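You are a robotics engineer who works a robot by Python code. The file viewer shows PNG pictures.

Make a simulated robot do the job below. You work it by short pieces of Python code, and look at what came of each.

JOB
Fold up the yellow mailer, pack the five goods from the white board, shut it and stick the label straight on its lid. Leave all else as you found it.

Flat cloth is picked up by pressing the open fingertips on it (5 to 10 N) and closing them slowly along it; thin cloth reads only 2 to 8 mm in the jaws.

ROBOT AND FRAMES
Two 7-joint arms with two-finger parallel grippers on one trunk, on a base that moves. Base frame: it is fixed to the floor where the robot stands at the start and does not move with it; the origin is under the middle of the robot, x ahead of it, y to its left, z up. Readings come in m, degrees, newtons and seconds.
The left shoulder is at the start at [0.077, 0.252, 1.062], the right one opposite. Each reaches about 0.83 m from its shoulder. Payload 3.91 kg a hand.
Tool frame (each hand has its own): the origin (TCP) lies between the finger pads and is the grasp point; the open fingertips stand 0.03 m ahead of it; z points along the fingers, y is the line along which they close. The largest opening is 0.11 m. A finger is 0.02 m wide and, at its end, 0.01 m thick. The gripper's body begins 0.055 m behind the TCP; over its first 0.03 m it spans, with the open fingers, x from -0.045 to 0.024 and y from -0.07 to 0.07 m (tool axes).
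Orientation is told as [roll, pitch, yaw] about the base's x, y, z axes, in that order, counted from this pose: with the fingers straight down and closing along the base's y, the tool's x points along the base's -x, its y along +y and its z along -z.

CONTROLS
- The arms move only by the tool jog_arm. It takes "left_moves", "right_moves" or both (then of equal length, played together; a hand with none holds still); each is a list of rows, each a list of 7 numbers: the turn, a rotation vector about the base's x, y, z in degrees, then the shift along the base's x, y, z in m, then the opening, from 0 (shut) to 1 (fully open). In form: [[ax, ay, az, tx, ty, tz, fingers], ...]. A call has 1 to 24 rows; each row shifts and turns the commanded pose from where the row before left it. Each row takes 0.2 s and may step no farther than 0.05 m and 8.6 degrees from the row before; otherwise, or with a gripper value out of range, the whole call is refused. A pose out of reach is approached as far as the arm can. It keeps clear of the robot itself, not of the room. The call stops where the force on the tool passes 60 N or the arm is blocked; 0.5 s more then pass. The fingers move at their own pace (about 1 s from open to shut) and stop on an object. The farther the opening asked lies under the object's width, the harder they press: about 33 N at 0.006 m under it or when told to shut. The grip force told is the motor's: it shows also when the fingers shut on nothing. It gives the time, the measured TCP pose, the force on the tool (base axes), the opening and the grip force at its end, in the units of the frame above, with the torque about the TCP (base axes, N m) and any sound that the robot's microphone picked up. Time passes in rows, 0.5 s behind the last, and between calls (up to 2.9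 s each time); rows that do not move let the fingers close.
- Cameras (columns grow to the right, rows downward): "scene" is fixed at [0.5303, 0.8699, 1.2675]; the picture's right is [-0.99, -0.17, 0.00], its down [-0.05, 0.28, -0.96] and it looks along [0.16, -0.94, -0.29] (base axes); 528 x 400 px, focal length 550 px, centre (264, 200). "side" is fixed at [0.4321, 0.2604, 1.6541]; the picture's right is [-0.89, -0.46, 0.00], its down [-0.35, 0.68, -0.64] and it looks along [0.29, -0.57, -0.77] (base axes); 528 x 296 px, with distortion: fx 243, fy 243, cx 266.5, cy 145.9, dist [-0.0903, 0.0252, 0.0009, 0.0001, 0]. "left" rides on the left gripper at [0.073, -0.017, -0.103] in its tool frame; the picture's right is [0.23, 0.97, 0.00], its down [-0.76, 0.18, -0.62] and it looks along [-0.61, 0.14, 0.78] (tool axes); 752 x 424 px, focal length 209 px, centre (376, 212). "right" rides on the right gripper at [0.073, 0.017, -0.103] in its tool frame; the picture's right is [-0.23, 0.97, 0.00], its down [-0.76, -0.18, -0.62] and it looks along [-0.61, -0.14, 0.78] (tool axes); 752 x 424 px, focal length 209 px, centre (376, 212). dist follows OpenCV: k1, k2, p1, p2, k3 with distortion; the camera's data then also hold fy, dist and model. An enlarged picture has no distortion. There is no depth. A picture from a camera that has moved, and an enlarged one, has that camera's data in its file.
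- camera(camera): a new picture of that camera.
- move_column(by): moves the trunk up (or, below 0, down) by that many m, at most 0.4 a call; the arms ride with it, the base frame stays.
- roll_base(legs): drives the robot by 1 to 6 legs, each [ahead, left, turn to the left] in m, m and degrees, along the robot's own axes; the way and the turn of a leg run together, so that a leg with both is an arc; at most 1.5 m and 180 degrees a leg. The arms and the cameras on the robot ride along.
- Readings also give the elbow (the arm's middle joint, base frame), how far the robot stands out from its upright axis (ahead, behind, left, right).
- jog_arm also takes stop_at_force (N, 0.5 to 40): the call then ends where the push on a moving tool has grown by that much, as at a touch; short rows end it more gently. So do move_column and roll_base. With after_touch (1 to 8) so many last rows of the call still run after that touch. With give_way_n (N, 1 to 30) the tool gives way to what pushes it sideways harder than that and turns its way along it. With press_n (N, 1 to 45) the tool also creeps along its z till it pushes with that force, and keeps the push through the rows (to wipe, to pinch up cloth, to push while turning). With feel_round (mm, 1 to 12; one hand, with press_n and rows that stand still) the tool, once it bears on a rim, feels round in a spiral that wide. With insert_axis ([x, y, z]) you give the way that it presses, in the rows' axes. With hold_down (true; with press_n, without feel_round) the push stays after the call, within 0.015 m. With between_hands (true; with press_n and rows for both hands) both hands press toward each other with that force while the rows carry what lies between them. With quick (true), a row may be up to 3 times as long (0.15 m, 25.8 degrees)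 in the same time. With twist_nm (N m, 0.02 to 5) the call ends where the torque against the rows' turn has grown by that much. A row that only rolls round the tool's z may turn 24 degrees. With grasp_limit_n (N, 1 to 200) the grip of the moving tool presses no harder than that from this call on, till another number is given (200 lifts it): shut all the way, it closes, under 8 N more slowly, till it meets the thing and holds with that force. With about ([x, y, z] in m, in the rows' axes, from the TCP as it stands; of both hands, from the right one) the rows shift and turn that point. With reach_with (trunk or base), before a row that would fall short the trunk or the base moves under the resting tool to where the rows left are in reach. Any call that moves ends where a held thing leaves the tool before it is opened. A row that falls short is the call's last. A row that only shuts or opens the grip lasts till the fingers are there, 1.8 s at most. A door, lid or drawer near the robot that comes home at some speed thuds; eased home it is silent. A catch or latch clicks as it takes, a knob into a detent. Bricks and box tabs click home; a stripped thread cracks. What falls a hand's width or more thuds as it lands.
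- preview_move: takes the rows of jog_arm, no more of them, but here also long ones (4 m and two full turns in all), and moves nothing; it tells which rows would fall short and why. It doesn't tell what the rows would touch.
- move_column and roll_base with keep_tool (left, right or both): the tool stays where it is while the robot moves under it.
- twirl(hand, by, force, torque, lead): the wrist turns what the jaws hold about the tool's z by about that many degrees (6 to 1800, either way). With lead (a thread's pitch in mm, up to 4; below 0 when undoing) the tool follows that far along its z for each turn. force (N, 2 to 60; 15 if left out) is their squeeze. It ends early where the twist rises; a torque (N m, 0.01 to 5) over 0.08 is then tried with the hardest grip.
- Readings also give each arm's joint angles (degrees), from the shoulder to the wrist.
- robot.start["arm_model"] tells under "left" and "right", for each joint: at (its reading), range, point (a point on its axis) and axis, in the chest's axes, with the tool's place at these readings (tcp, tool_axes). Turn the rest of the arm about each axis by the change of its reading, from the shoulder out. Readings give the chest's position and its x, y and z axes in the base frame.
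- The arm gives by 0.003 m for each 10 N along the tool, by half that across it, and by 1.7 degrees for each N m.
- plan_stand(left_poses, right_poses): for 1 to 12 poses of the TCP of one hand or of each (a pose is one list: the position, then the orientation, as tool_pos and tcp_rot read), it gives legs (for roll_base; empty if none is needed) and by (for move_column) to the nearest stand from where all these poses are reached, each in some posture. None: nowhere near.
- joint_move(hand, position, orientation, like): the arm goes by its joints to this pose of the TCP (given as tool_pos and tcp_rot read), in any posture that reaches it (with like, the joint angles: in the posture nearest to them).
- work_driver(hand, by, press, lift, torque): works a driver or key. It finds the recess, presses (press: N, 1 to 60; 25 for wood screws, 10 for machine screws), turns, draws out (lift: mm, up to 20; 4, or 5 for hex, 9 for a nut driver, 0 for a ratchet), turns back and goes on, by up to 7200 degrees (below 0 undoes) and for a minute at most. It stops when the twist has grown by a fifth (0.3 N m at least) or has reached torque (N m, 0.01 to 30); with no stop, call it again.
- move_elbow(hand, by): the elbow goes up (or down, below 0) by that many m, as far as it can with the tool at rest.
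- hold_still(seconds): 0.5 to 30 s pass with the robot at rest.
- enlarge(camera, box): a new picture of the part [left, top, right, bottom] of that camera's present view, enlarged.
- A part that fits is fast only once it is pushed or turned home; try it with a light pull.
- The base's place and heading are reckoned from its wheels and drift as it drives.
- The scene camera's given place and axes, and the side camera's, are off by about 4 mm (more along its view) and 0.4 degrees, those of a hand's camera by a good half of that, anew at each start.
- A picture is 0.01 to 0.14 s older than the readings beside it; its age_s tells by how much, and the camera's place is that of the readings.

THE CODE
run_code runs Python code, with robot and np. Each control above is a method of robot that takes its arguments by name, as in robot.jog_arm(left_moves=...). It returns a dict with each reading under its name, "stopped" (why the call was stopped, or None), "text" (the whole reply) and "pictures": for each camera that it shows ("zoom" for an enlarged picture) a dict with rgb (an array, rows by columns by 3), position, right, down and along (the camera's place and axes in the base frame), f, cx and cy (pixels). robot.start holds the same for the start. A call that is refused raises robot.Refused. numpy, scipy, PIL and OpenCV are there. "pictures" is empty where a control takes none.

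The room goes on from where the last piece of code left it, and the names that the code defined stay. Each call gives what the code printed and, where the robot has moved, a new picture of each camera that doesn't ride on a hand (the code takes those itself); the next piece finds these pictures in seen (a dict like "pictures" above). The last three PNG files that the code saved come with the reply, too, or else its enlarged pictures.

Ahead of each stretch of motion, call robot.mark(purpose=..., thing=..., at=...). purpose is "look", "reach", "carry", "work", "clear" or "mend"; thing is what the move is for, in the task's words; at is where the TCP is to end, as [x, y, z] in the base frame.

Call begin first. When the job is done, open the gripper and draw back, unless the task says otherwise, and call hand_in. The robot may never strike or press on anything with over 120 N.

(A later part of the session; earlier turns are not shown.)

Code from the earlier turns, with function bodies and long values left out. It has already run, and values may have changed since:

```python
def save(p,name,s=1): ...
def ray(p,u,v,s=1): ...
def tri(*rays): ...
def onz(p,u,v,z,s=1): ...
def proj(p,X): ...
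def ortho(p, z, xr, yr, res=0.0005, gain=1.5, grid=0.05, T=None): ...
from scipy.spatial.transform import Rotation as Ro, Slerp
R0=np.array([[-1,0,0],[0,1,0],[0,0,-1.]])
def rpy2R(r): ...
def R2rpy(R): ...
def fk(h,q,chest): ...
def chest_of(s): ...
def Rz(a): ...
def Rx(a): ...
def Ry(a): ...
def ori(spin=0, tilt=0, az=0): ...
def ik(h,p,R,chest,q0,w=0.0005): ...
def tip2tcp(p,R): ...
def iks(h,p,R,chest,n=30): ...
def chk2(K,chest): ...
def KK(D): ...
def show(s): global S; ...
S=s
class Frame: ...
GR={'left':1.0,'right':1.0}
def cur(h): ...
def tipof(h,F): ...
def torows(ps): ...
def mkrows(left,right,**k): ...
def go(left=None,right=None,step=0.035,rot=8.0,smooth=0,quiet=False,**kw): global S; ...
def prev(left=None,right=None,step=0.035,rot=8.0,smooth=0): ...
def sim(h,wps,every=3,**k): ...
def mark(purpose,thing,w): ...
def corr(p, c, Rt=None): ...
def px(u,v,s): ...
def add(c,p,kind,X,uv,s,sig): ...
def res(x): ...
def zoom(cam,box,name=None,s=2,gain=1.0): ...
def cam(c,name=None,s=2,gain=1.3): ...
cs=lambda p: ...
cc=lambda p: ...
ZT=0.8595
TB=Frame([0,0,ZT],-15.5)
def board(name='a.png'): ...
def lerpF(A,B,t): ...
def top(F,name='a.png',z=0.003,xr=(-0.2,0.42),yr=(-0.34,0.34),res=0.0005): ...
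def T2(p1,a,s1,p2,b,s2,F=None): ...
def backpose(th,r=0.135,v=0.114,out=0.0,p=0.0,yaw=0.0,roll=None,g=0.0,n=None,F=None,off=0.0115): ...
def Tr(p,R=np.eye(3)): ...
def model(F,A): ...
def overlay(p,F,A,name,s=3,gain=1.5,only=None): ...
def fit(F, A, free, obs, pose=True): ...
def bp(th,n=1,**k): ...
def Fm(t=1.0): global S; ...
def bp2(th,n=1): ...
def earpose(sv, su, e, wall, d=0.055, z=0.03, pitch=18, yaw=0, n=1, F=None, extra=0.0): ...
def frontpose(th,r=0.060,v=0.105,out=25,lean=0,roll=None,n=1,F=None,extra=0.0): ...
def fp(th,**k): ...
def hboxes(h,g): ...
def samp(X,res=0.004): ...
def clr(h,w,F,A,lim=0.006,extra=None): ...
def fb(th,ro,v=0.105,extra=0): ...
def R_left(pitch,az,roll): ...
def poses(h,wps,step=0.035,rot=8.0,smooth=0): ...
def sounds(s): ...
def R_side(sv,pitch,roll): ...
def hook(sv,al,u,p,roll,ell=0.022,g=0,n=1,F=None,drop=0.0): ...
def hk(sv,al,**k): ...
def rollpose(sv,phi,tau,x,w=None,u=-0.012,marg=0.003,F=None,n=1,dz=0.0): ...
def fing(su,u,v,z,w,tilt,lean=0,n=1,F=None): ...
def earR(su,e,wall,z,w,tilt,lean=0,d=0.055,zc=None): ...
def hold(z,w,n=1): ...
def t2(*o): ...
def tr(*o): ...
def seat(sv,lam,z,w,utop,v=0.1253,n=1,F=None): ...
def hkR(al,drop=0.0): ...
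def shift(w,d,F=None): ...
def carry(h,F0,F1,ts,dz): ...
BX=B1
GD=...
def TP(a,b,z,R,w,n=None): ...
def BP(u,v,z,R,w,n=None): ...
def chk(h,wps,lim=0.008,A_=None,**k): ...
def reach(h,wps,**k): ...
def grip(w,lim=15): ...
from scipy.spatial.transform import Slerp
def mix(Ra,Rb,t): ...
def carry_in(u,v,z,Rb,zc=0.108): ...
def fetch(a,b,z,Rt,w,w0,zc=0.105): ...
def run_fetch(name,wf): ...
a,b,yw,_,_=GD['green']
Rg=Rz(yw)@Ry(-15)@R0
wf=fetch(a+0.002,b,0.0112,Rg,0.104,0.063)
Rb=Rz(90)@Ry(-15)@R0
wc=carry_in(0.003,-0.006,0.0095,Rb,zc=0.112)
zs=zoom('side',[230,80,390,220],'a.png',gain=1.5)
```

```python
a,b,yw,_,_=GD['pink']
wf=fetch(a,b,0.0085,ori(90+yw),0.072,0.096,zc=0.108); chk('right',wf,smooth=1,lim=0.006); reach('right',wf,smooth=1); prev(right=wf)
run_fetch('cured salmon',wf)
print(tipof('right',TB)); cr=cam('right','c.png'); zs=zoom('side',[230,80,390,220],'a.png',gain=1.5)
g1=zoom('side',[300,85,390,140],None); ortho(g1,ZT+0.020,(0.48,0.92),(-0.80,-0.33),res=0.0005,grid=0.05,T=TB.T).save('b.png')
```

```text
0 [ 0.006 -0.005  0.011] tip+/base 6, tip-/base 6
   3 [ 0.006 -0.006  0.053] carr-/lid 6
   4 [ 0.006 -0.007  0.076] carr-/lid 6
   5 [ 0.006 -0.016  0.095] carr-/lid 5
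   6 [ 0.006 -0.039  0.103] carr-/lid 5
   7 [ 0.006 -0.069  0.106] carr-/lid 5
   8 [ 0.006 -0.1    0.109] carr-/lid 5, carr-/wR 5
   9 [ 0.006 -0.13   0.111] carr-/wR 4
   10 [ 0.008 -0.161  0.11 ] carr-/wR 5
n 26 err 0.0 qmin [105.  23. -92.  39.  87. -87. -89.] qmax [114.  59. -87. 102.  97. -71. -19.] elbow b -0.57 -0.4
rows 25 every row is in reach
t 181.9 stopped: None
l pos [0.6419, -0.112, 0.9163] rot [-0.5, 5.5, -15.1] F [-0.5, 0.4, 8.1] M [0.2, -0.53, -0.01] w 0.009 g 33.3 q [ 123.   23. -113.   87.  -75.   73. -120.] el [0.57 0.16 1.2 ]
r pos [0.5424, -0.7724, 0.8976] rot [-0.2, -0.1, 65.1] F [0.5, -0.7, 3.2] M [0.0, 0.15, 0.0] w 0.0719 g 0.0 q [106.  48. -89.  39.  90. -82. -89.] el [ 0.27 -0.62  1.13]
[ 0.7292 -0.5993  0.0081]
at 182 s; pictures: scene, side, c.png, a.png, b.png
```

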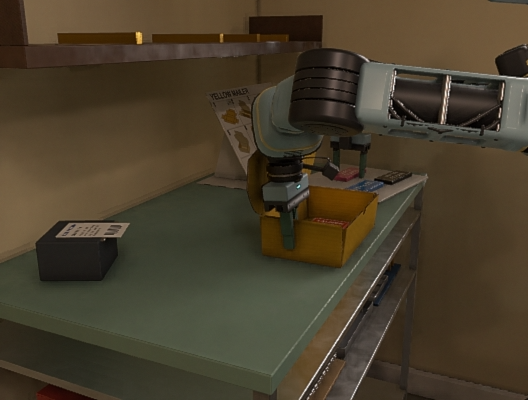

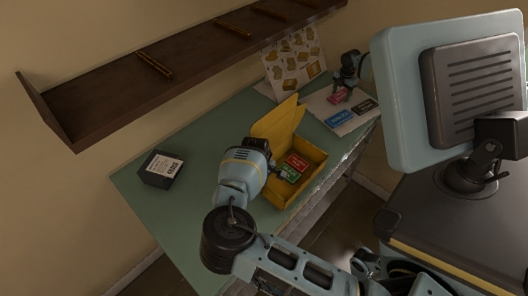

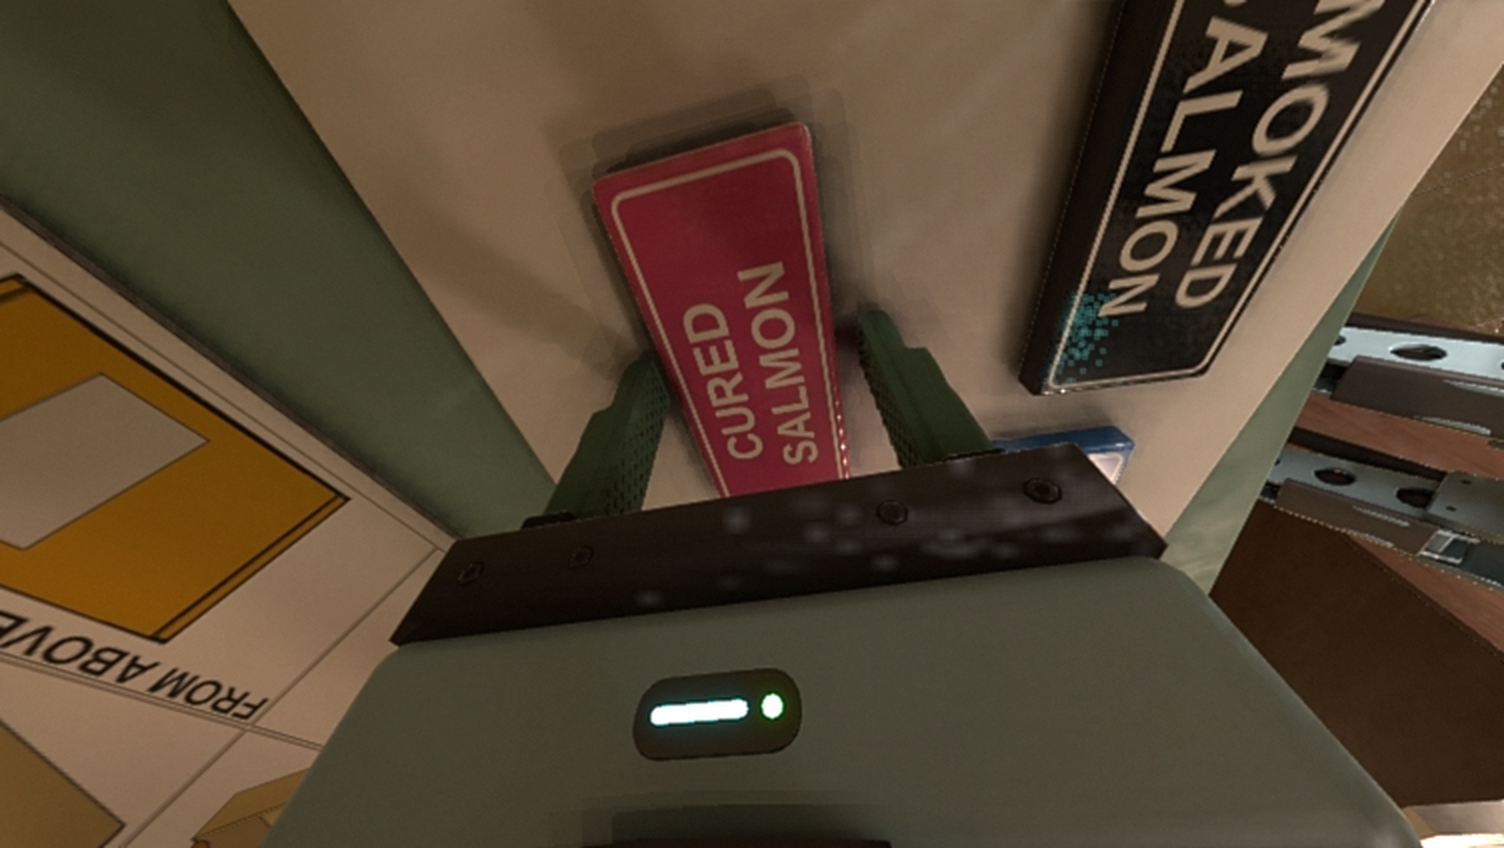

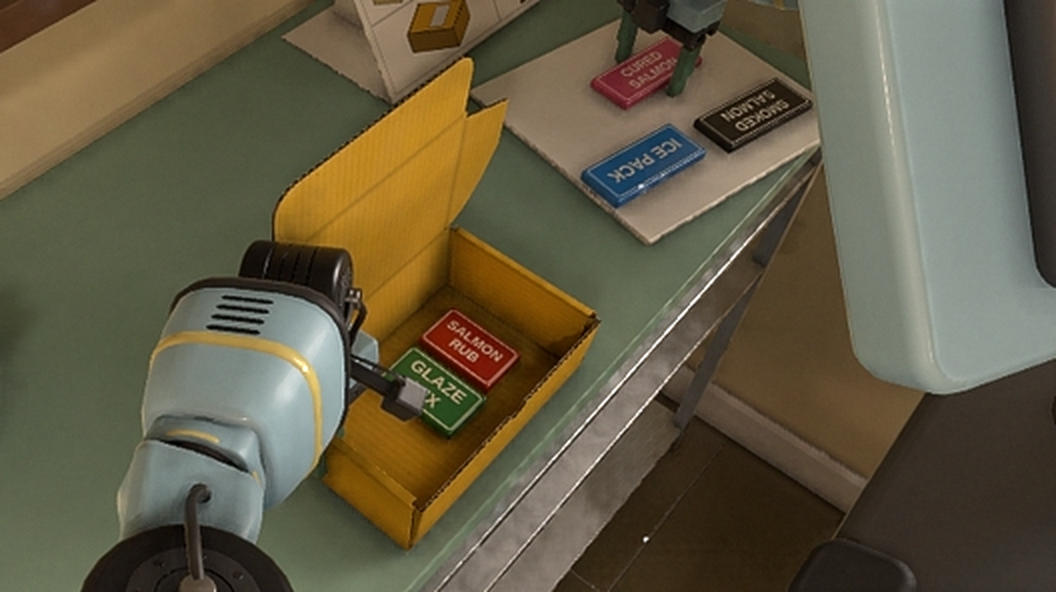

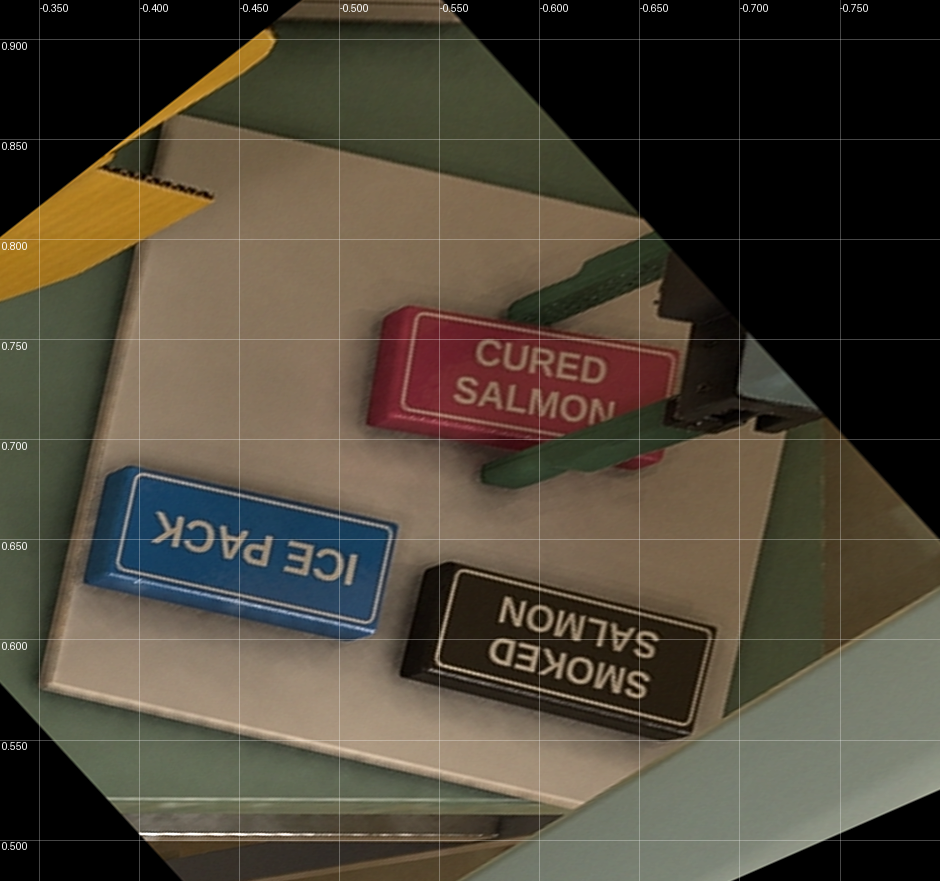

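```python
GD['black']=(0.596,-0.616,-13.8,0.135,0.056); GD['blue']=(0.647,-0.4585,-11.8,0.136,0.054)
mark('reach','goods: cured salmon',cur('right')[0]); grip(0.0)
wc=carry_in(0.004,-0.031,0.0198,ori(90),zc=0.110); chk('right',wc,smooth=1,lim=0.006); reach('right',wc,smooth=1)
mark('carry','goods: cured salmon',wc[-1]); go(right=wc,smooth=1)
print(tipof('right',BX)); cr=cam('right','c.png'); zs=zoom('side',[230,80,390,220],'a.png',gain=1.5)
```

```text
w 0.0574 g 12.1 None
n 25 err 0.0 qmin [106.  18. -93.  40.  84. -93. -89.] qmax [116.  58. -87. 101.  92. -82. -17.] elbow b -0.57 -0.37
t 188.7 stopped: None
l pos [0.6418, -0.1121, 0.9163] rot [-0.4, 5.4, -15.1] F [0.5, -1.4, 6.3] M [0.2, -0.17, 0.04] w 0.009 g 32.9 q [ 123.   23. -113.   87.  -75.   73. -120.] el [0.57 0.16 1.2 ]
r pos [0.5823, -0.2592, 0.9074] rot [0.1, -0.1, 74.1] F [0.7, 0.1, -1.1] M [0.01, 0.0, 0.04] w 0.0574 g 12.5 q [109.  18. -94.  90.  85. -84. -17.] el [ 0.39 -0.5   1.13]
[ 0.0033 -0.0341  0.0179]
at 189 s; pictures: scene, side, c.png, a.png
```

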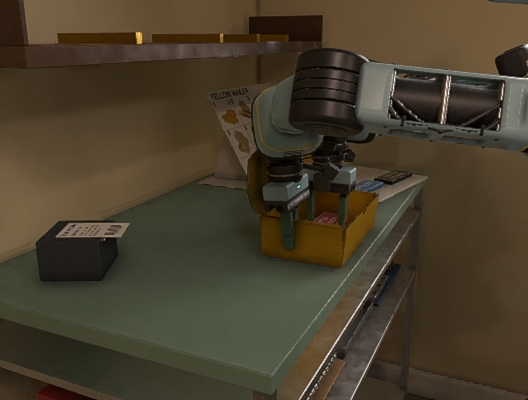

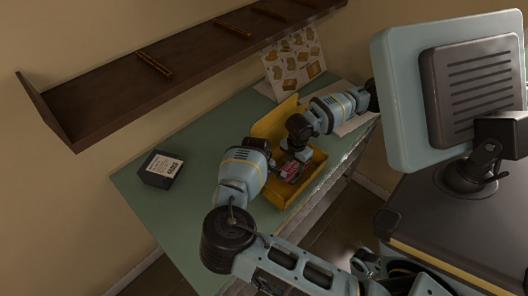

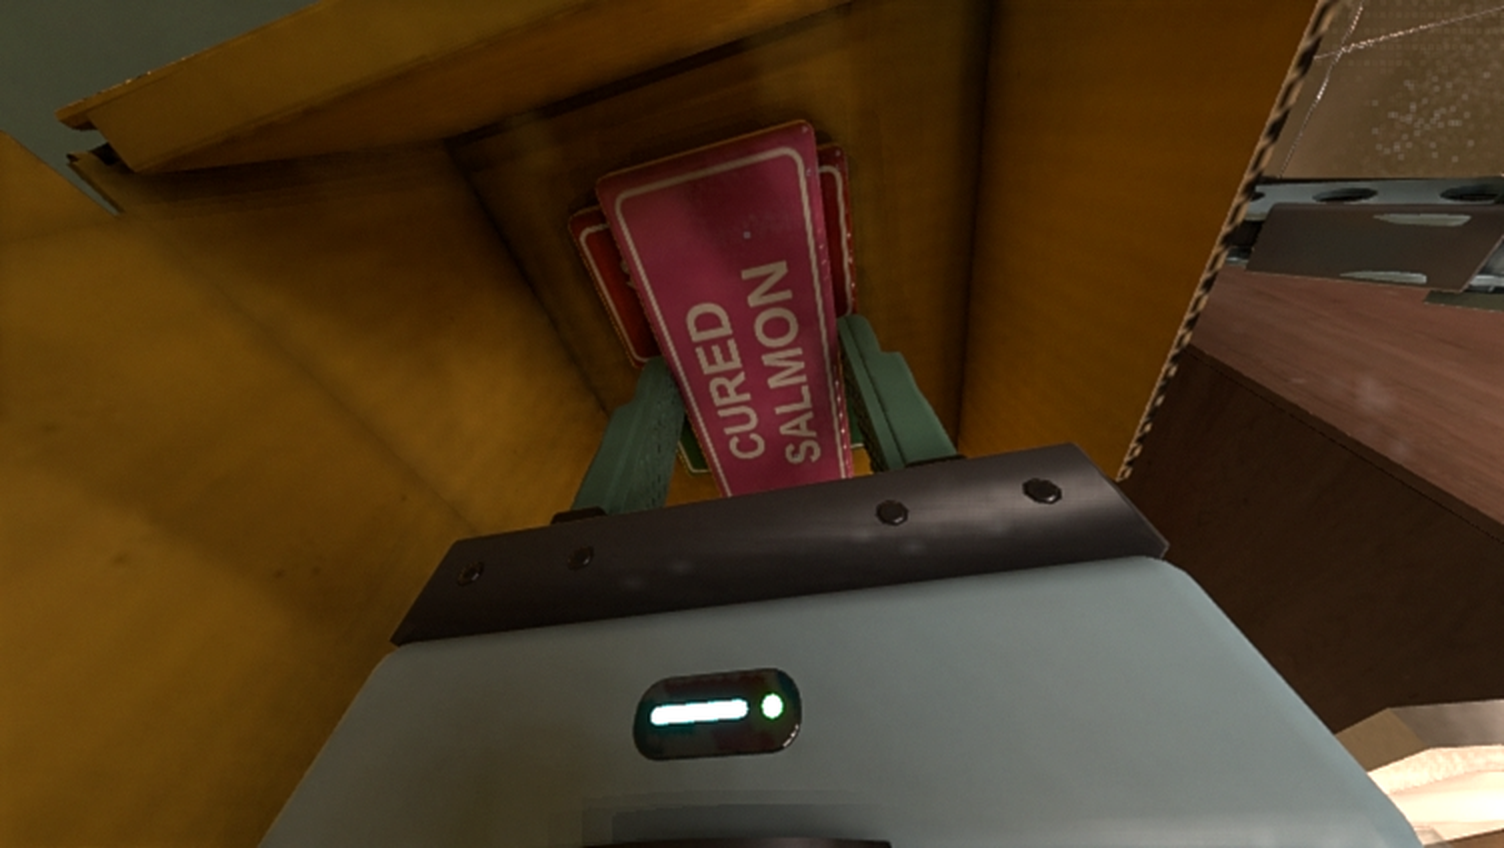

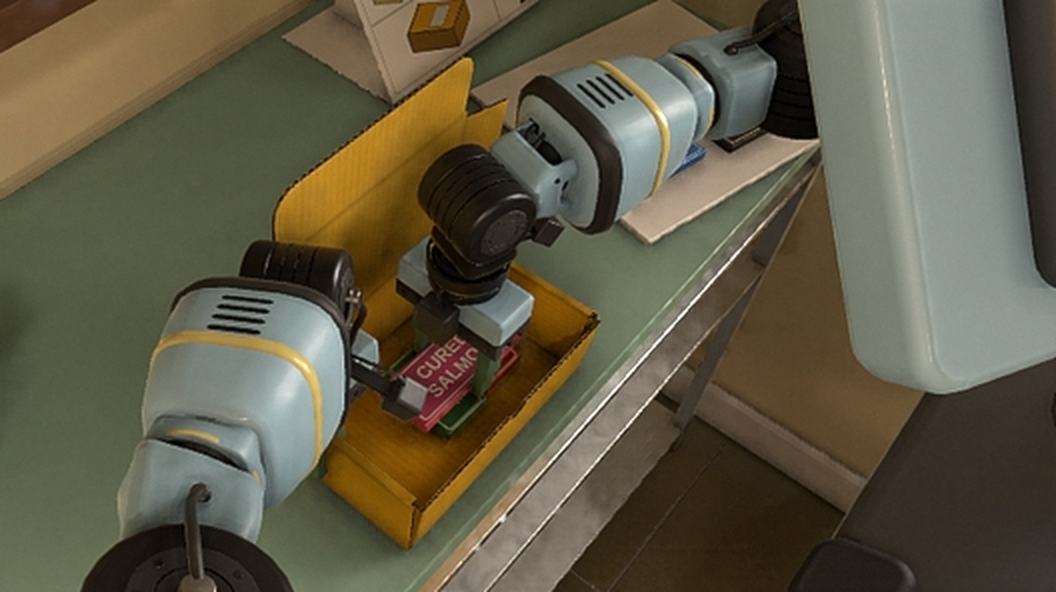

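```python
Rp=ori(88,15,-90)
p,R=cur('right'); t0=tipof('right',BX); Ra=BX.M.T@R
wf=[BP(*t0,Ra,0.066,1),BP(t0[0],t0[1],t0[2]+0.018,Ra,0.066,1),BP(t0[0],t0[1]-0.004,0.097,Ra,0.066),BP(-0.005,-0.13,0.108,Ra,0.05),TP(0.56,-0.42,0.09,mix(Ra,Rp,0.5),0.0),TP(0.50,-0.65,0.045,Rp,0),TP(0.492,-0.676,0.022,Rp,0,1),TP(0.492,-0.676,0.0042,Rp,0,2)]
wpush=[TP(0.549,-0.672,0.0042,Rp,0,7)]
chk('right',wf,smooth=1,lim=0.006); reach('right',wf+wpush,smooth=1); prev(right=wf+wpush)
mark('clear','goods: cured salmon',wf[2]); go(right=wf[:1],quiet=True)
mark('mend','white board',wpush[-1]); go(right=wf[1:],smooth=1,quiet=True); print(tipof('right',TB),S['right_contact_force'])
cr=cam('right','c.png')
```

```text
n 32 err 0.0 qmin [ 109.   18. -101.   90.   72.  -95.  -76.] qmax [117.  94. -89. 118.  93. -78. -17.] elbow b -0.64 -0.38
rows 31 every row is in reach
[ 0.4915 -0.6771  0.0044] [-0.7, 0.2, -0.2]
at 195 s; pictures: scene, side, c.png
```

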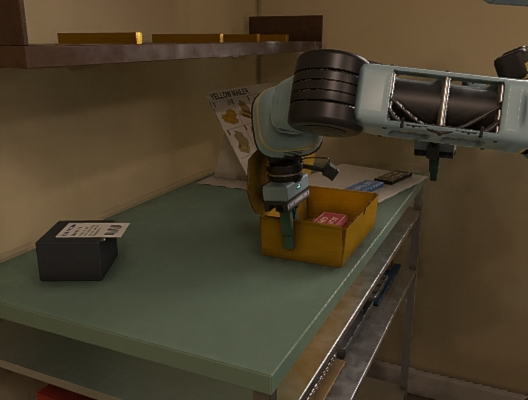

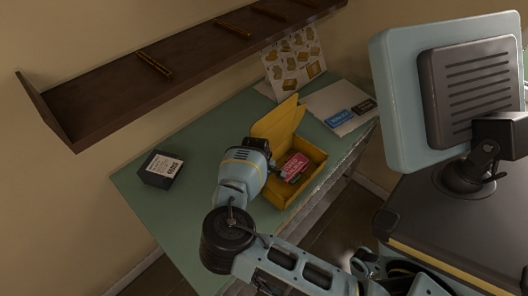

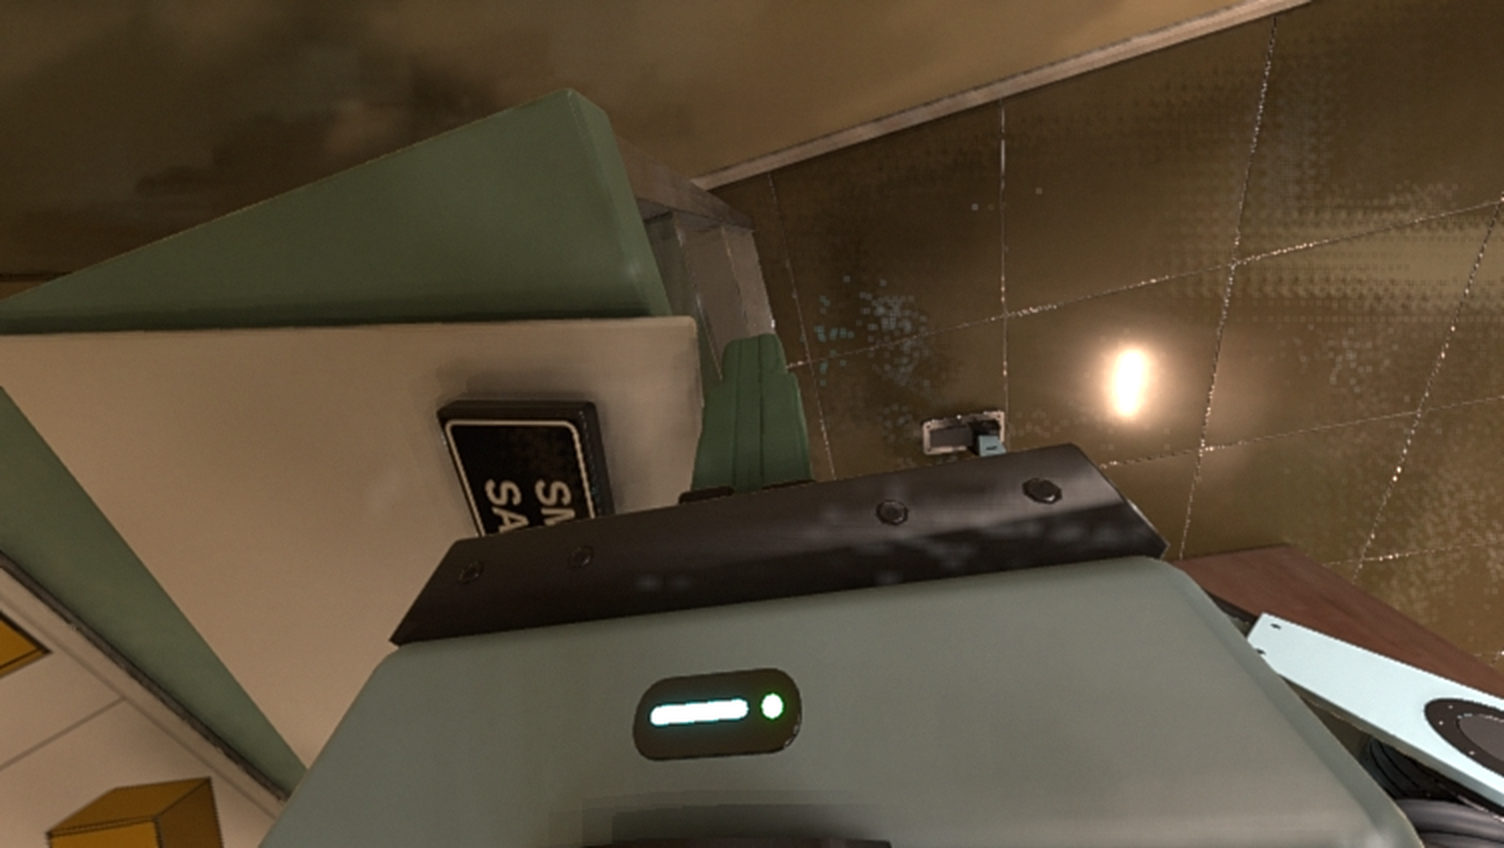

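```python
go(right=wpush,quiet=True); print(tipof('right',TB),S['right_contact_force'],S['stopped'])
wu=[TP(0.546,-0.671,0.012,Rp,0,1),TP(0.56,-0.662,0.04,mix(Rp,ori(83),0.3),0.02,None),TP(0.622,-0.632,0.05,ori(83),0.072)]
mark('reach','goods: smoked salmon',TB.w([0.63,-0.625,0.04])); go(right=wu,smooth=1)
g1=zoom('side',[295,75,395,140],None); ortho(g1,ZT+0.020,(0.48,0.92),(-0.80,-0.33),res=0.0005,grid=0.05,T=TB.T).save('b.png')
cr=cam('right',None); ortho(cr,ZT+0.020,(0.48,0.92),(-0.80,-0.33),res=0.0005,grid=0.05,T=TB.T).save('c.png'); ortho(g1,ZT+0.006,(0.48,0.95),(-0.80,-0.33),res=0.0005,grid=0.05,T=TB.T).save('a.png')
```

```text
[ 0.547  -0.6698  0.0038] [-1.9, -1.3, 0.9] None
t 198.2 stopped: None
l pos [0.6419, -0.1119, 0.9162] rot [-0.4, 5.3, -15.1] F [1.5, -0.7, 6.4] M [0.21, -0.37, 0.08] w 0.009 g 32.6 q [ 124.   23. -113.   88.  -75.   73. -120.] el [0.57 0.17 1.2 ]
r pos [0.4304, -0.7758, 0.9403] rot [-0.3, 0.1, 67.5] F [0.6, -1.0, -0.1] M [0.0, 0.0, 0.01] w 0.072 g 0.1 q [106.  73. -84.  75.  88. -87. -81.] el [ 0.14 -0.67  1.15]
at 198 s; pictures: scene, side, b.png, c.png, a.png
```

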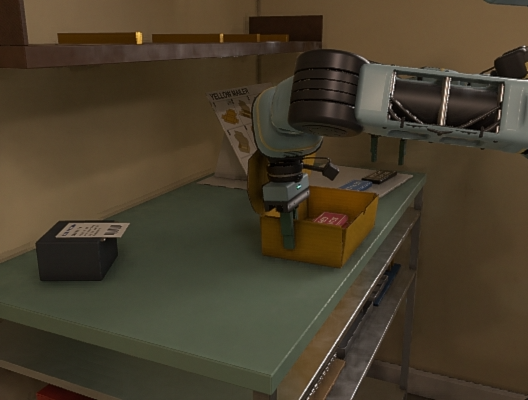

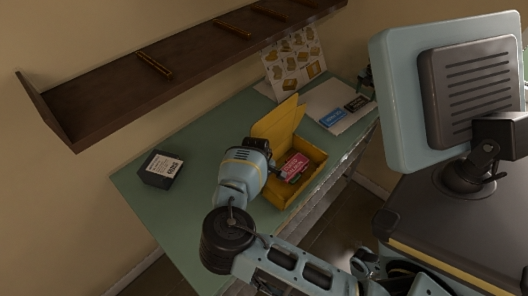

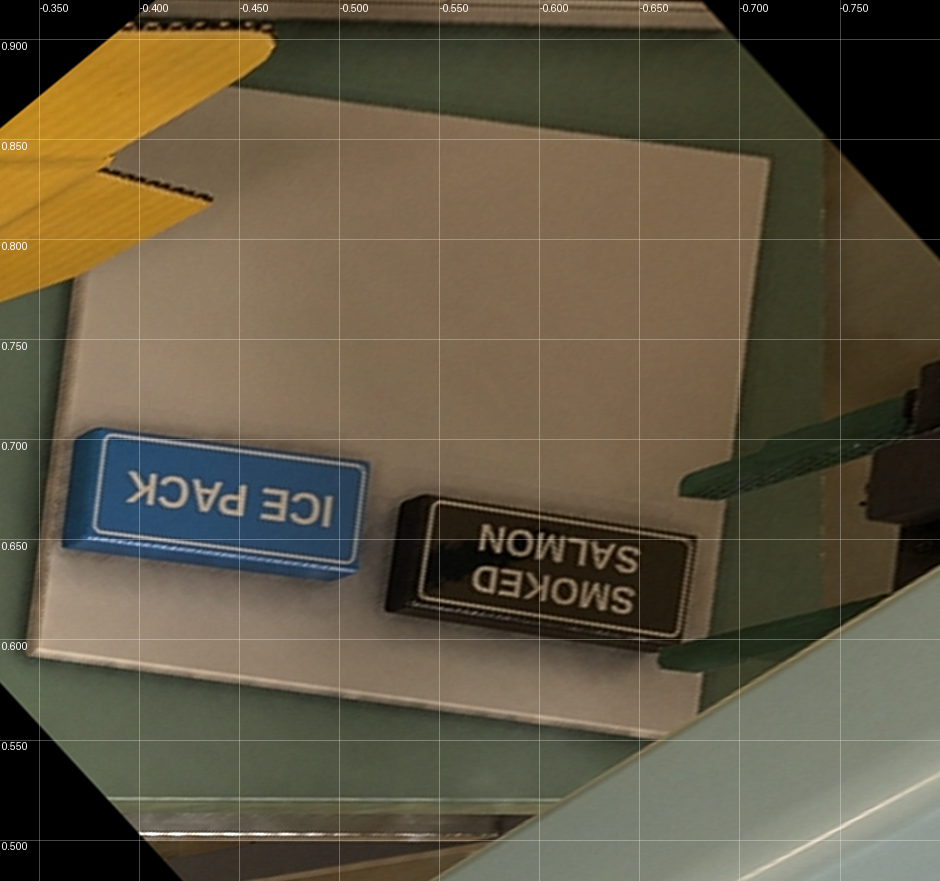

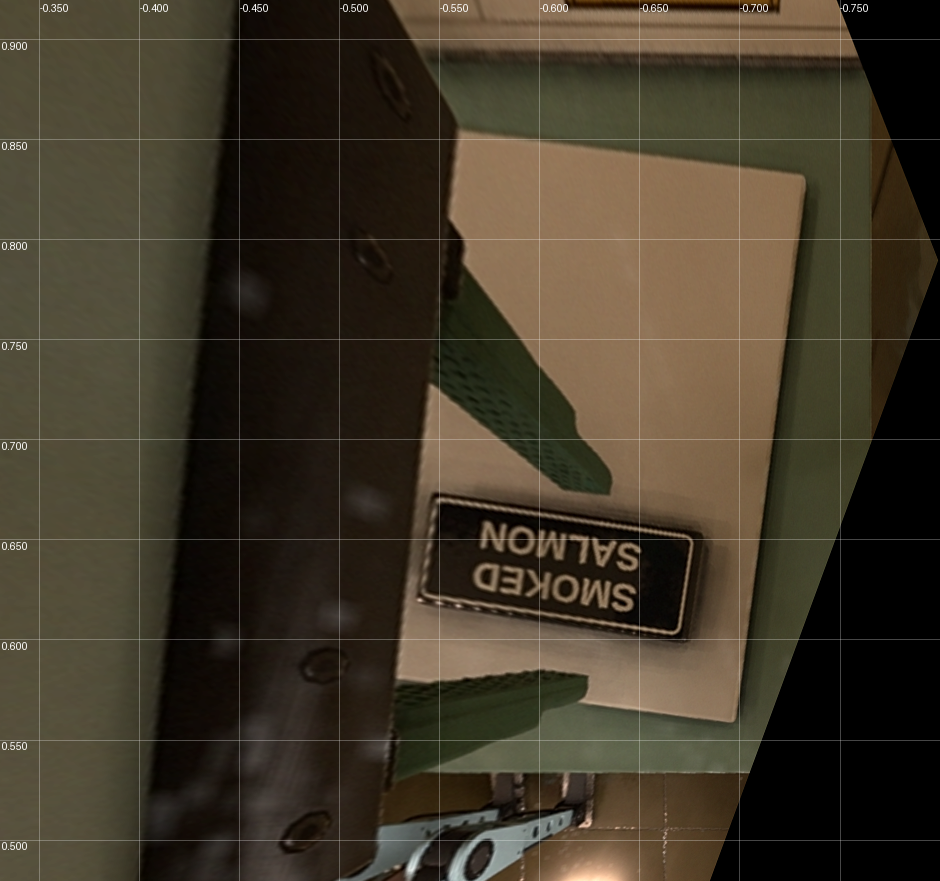

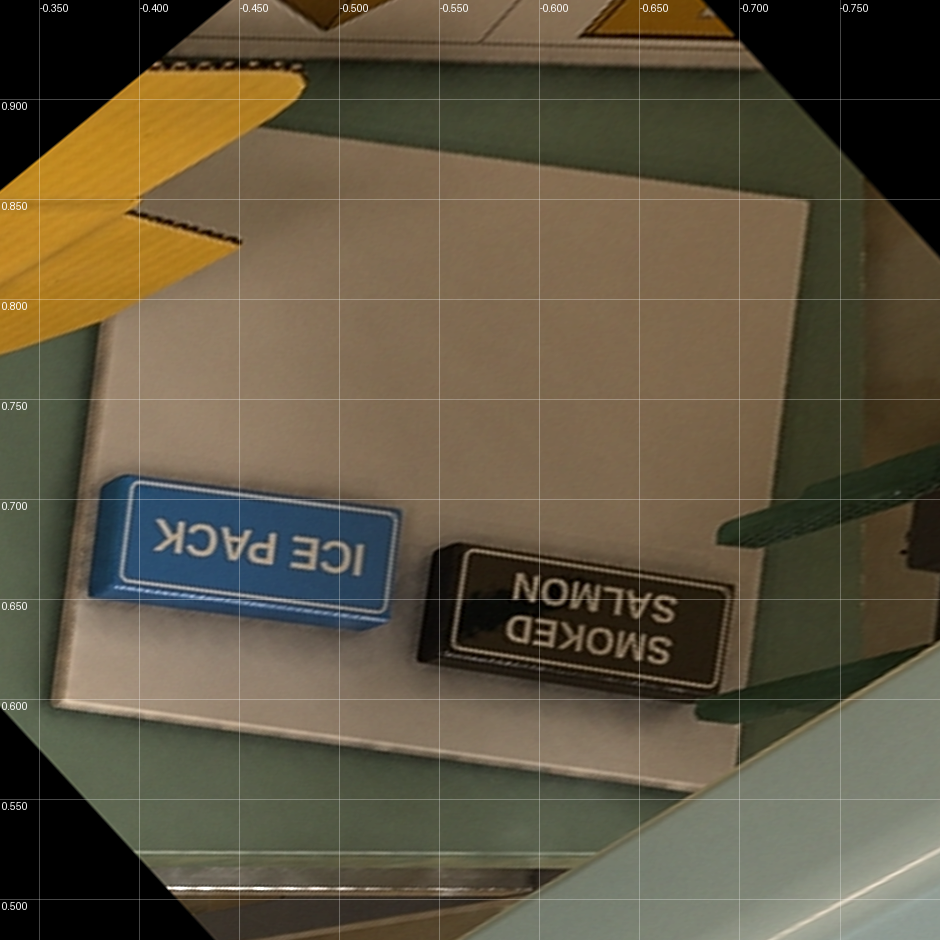

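```python
GD['black']=(0.636,-0.608,-8.8); GD['blue']=(0.671,-0.445,-7.0)
a,b,yw=GD['black']; w=[TP(a,b,0.032,ori(90+yw),0.072,1),TP(a,b,0.009,ori(90+yw),0.072,2)]
mark('reach','goods: smoked salmon',w[-1]); go(right=w,quiet=True); zp=tipof('right',TB); print(zp,S['right_contact_force'])
grip(0.0)
wc=carry_in(0.004,-0.031,zp[2]-0.006+0.0305,ori(90),zc=0.110); chk('right',wc,smooth=1,lim=0.006)
mark('carry','goods: smoked salmon',wc[-1]); go(right=wc,smooth=1)
print(tipof('right',BX)); cr=cam('right','c.png'); zs=zoom('side',[230,80,390,220],'a.png',gain=1.5); zc=zoom('scene',[290,190,370,250],'b.png',gain=2)
```

```text
[ 0.6351 -0.609   0.0085] [-0.9, -0.4, 1.5]
w 0.0574 g 12.4 None
t 205.2 stopped: None
l pos [0.6419, -0.1119, 0.9163] rot [-0.2, 5.4, -15.2] F [-0.8, 1.9, 9.5] M [0.07, -0.57, -0.11] w 0.009 g 33.0 q [ 124.   23. -113.   88.  -75.   74. -120.] el [0.56 0.16 1.2 ]
r pos [0.5849, -0.2562, 0.9228] rot [0.3, 0.4, 74.4] F [-0.1, 0.7, -0.2] M [0.01, -0.01, -0.02] w 0.0576 g 11.9 q [108.  18. -90.  90.  84. -88. -17.] el [ 0.4  -0.5   1.13]
[ 0.0049 -0.0308  0.0333]
at 205 s; pictures: scene, side, c.png, a.png, b.png
```

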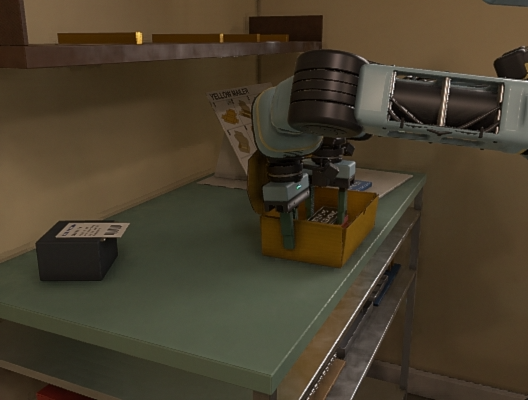

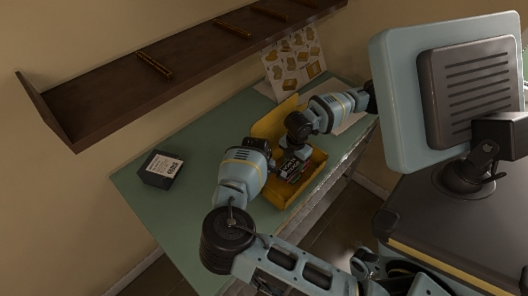

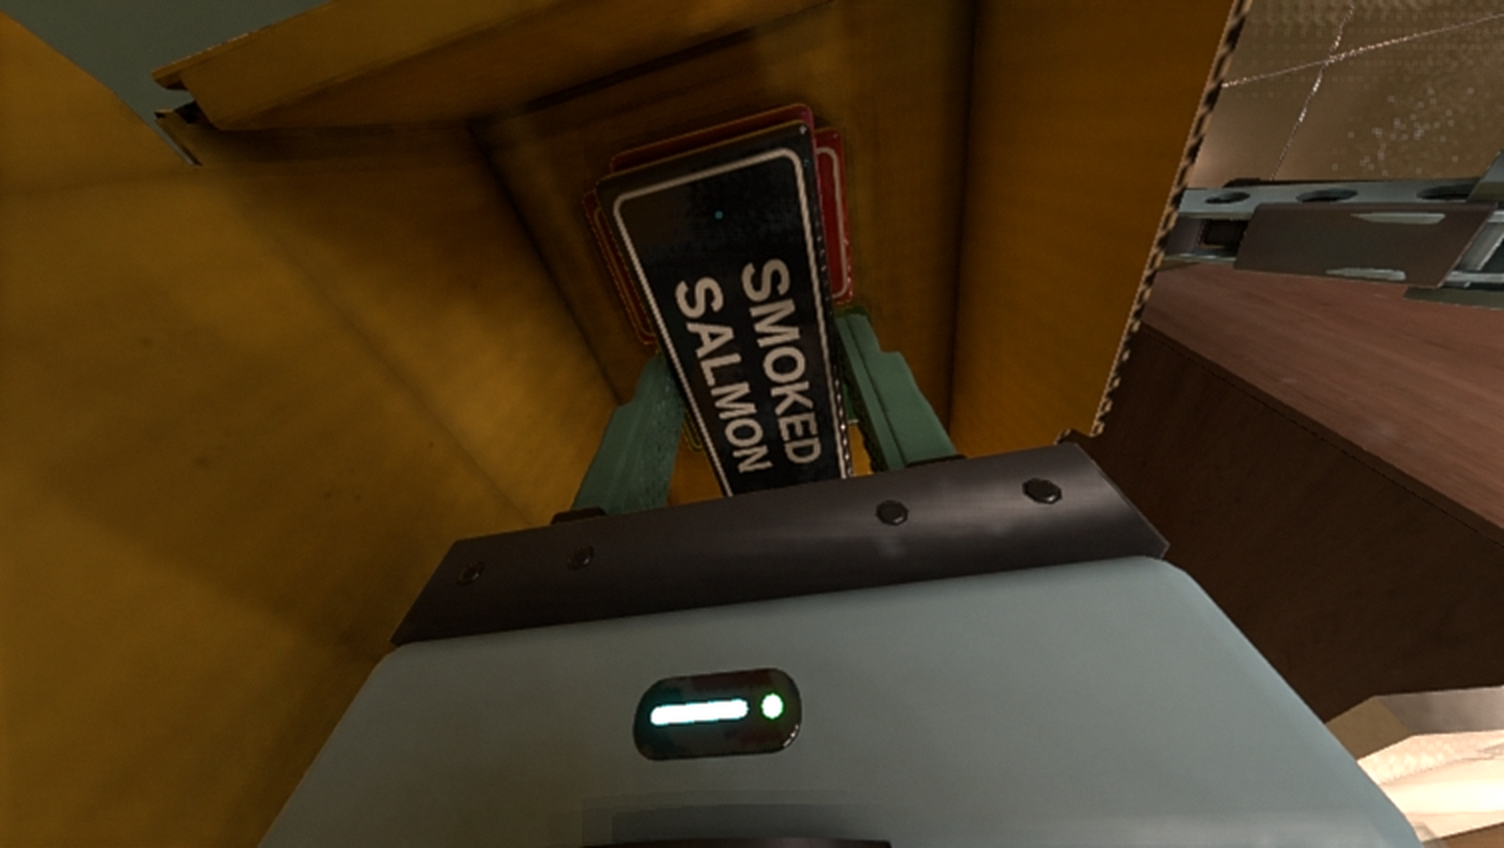

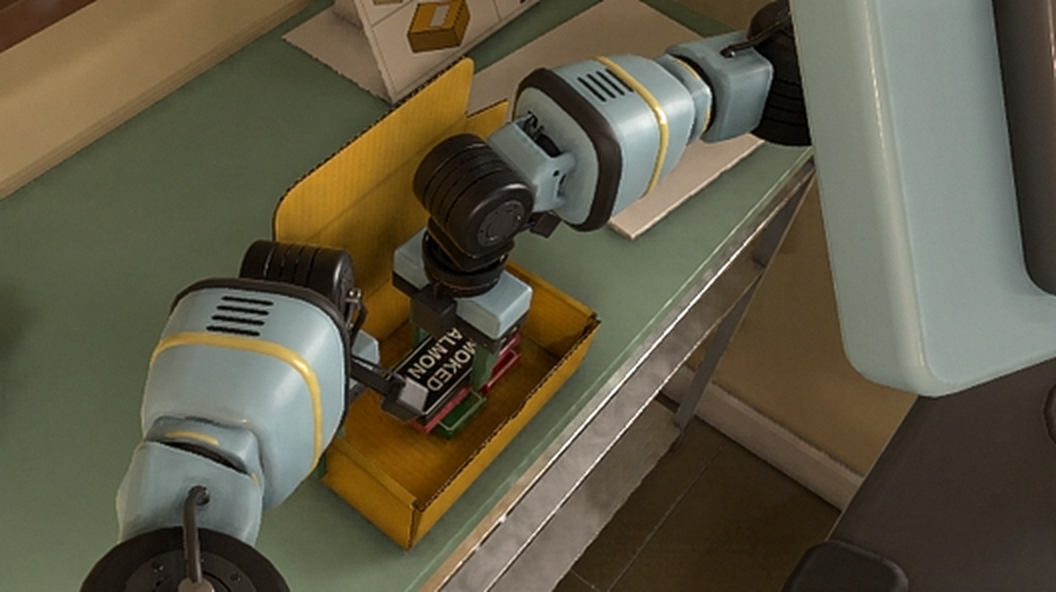

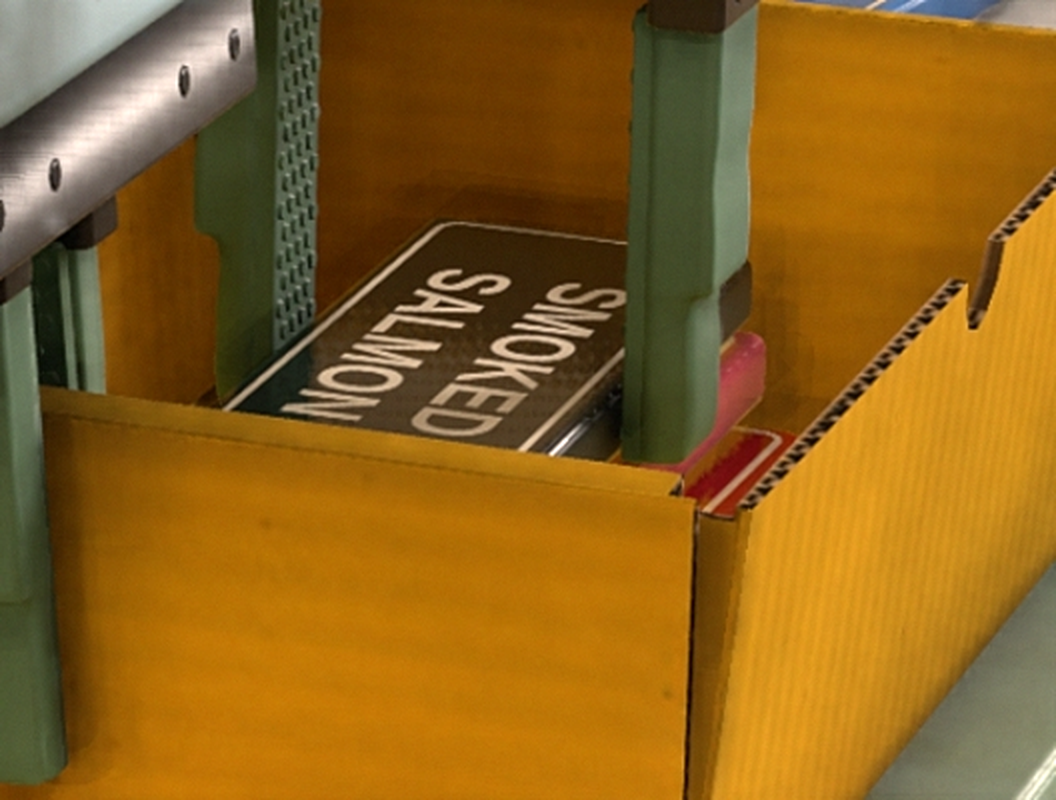

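```python
p,R=cur('right'); go(right=[(p+[0,0,-0.0045],R,GR['right'],1)],quiet=True); print(tipof('right',BX),S['right_contact_force'])
a,b,yw=GD['blue']
wf=fetch(a,b,0.0092,ori(90+yw),0.072,0.066,zc=0.105); chk('right',wf,smooth=1,lim=0.006)
run_fetch('ice pack',wf); zp=tipof('right',TB); print(zp); cr=cam('right','c.png'); zs=zoom('side',[230,80,390,220],'a.png',gain=1.5)
```

```text
[ 0.0054 -0.0305  0.0299] [0.6, 0.1, 3.6]
t 210.7 stopped: None
l pos [0.6418, -0.1118, 0.9162] rot [-0.3, 5.4, -15.2] F [-0.4, 1.7, 9.1] M [0.19, -0.72, -0.04] w 0.009 g 33.1 q [ 124.   23. -113.   88.  -75.   74. -120.] el [0.56 0.16 1.2 ]
r pos [0.5271, -0.6082, 0.8992] rot [0.0, 0.1, 67.5] F [0.0, 0.0, -0.1] M [0.03, 0.03, 0.02] w 0.0716 g 0.1 q [104.  58. -87.  86.  84. -84. -54.] el [ 0.23 -0.65  1.13]
[ 0.6705 -0.4453  0.0097]
at 211 s; pictures: scene, side, c.png, a.png
```

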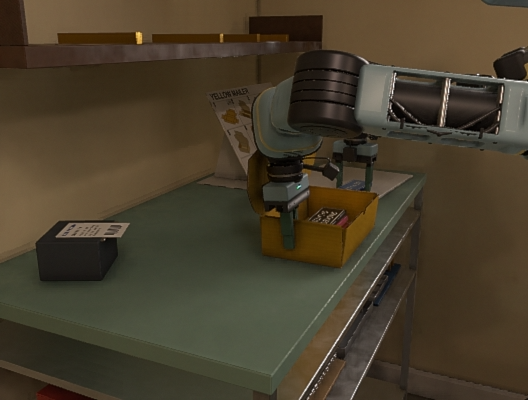

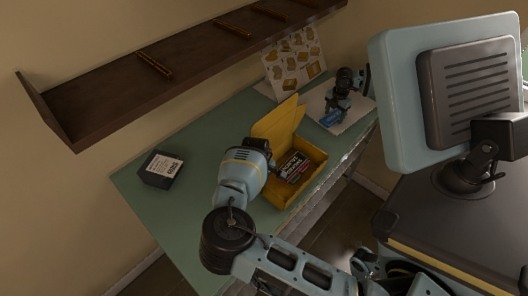

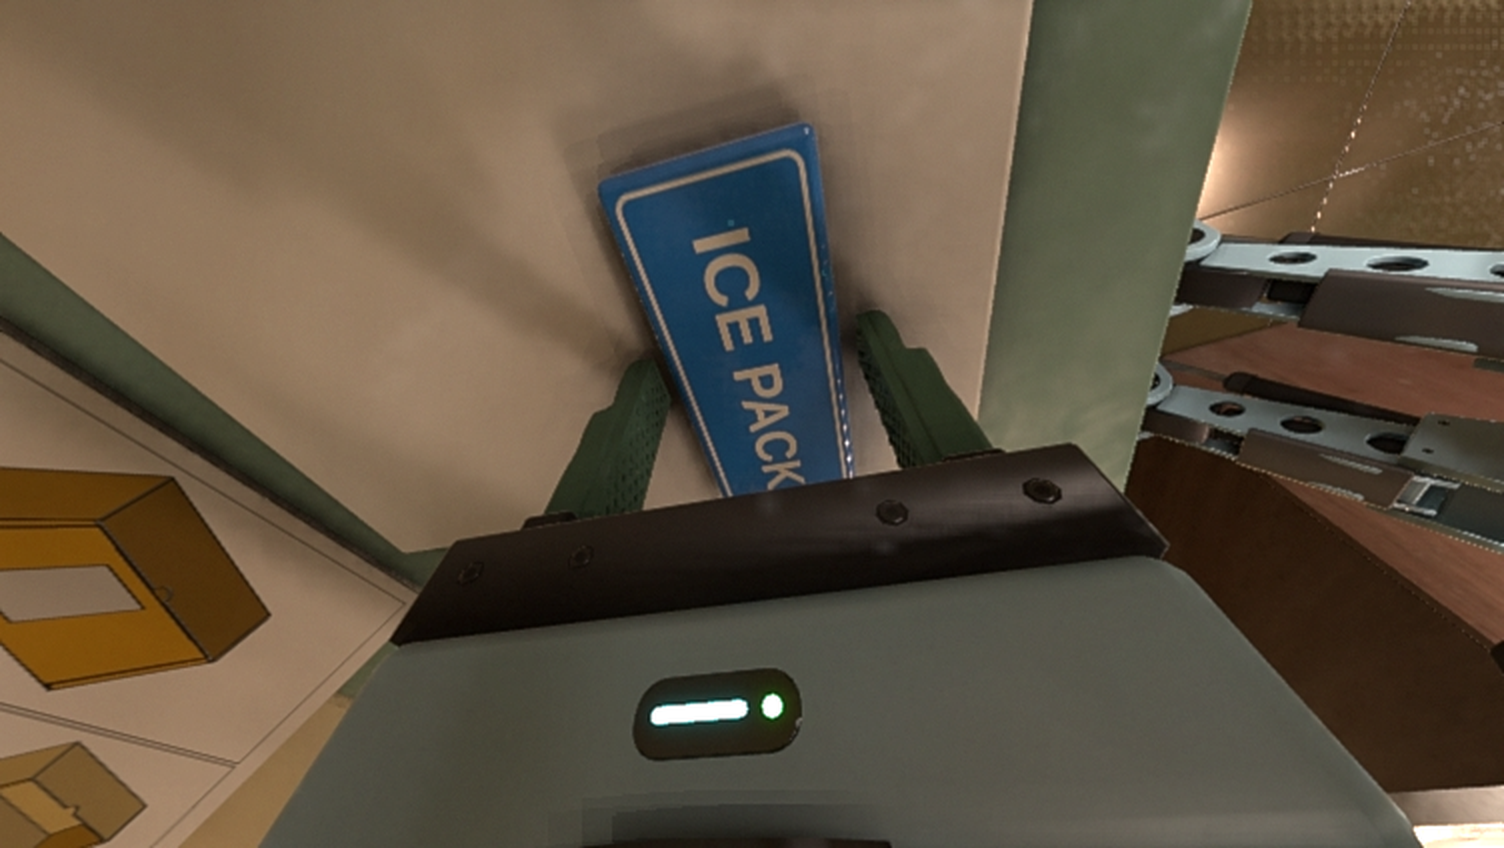

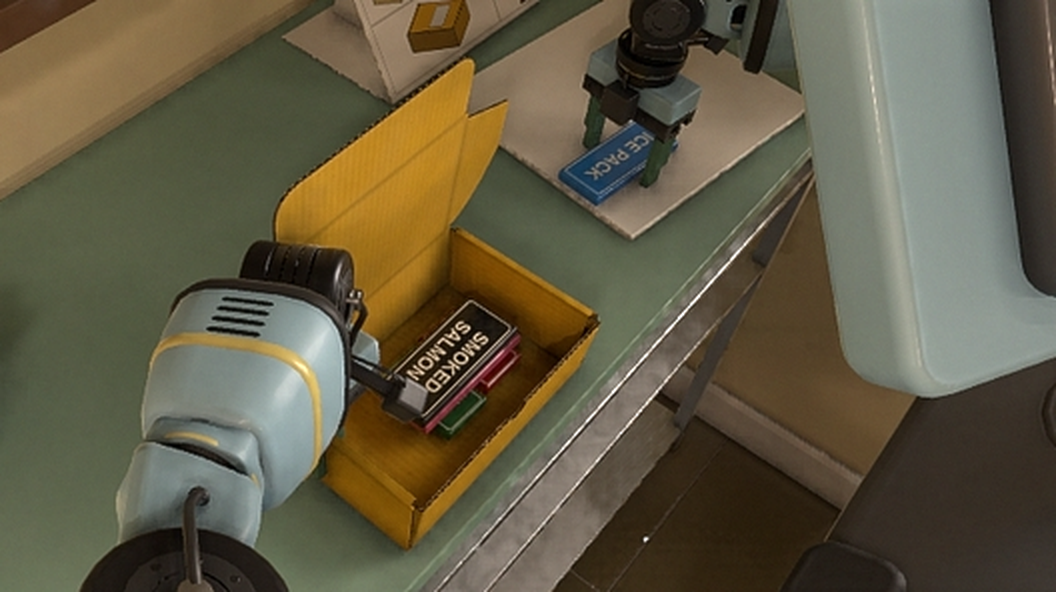

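```python
mark('reach','goods: ice pack',cur('right')[0]); grip(0.0)
wc=carry_in(0.004,-0.031,zp[2]+0.0338,ori(90),zc=0.110); chk('right',wc,smooth=1,lim=0.006)
mark('carry','goods: ice pack',wc[-1]); go(right=wc,smooth=1)
print(tipof('right',BX)); cr=cam('right','c.png'); zs=zoom('side',[230,80,390,220],'a.png',gain=1.5); zc=zoom('scene',[290,190,370,250],'b.png',gain=2)
```

```text
w 0.0575 g 12.7 None
t 215.8 stopped: None
l pos [0.6418, -0.1118, 0.9161] rot [-0.3, 5.3, -15.2] F [0.1, 0.5, 7.3] M [0.13, -0.71, -0.02] w 0.009 g 33.1 q [ 124.   23. -113.   88.  -75.   74. -120.] el [0.56 0.16 1.2 ]
r pos [0.585, -0.258, 0.9329] rot [-0.1, 0.2, 74.1] F [0.4, 1.1, 3.7] M [-0.03, 0.04, 0.0] w 0.0575 g 12.9 q [109.  18. -90.  91.  85. -89. -17.] el [ 0.4  -0.5   1.13]
[ 0.0057 -0.0324  0.0434]
at 216 s; pictures: scene, side, c.png, a.png, b.png
```

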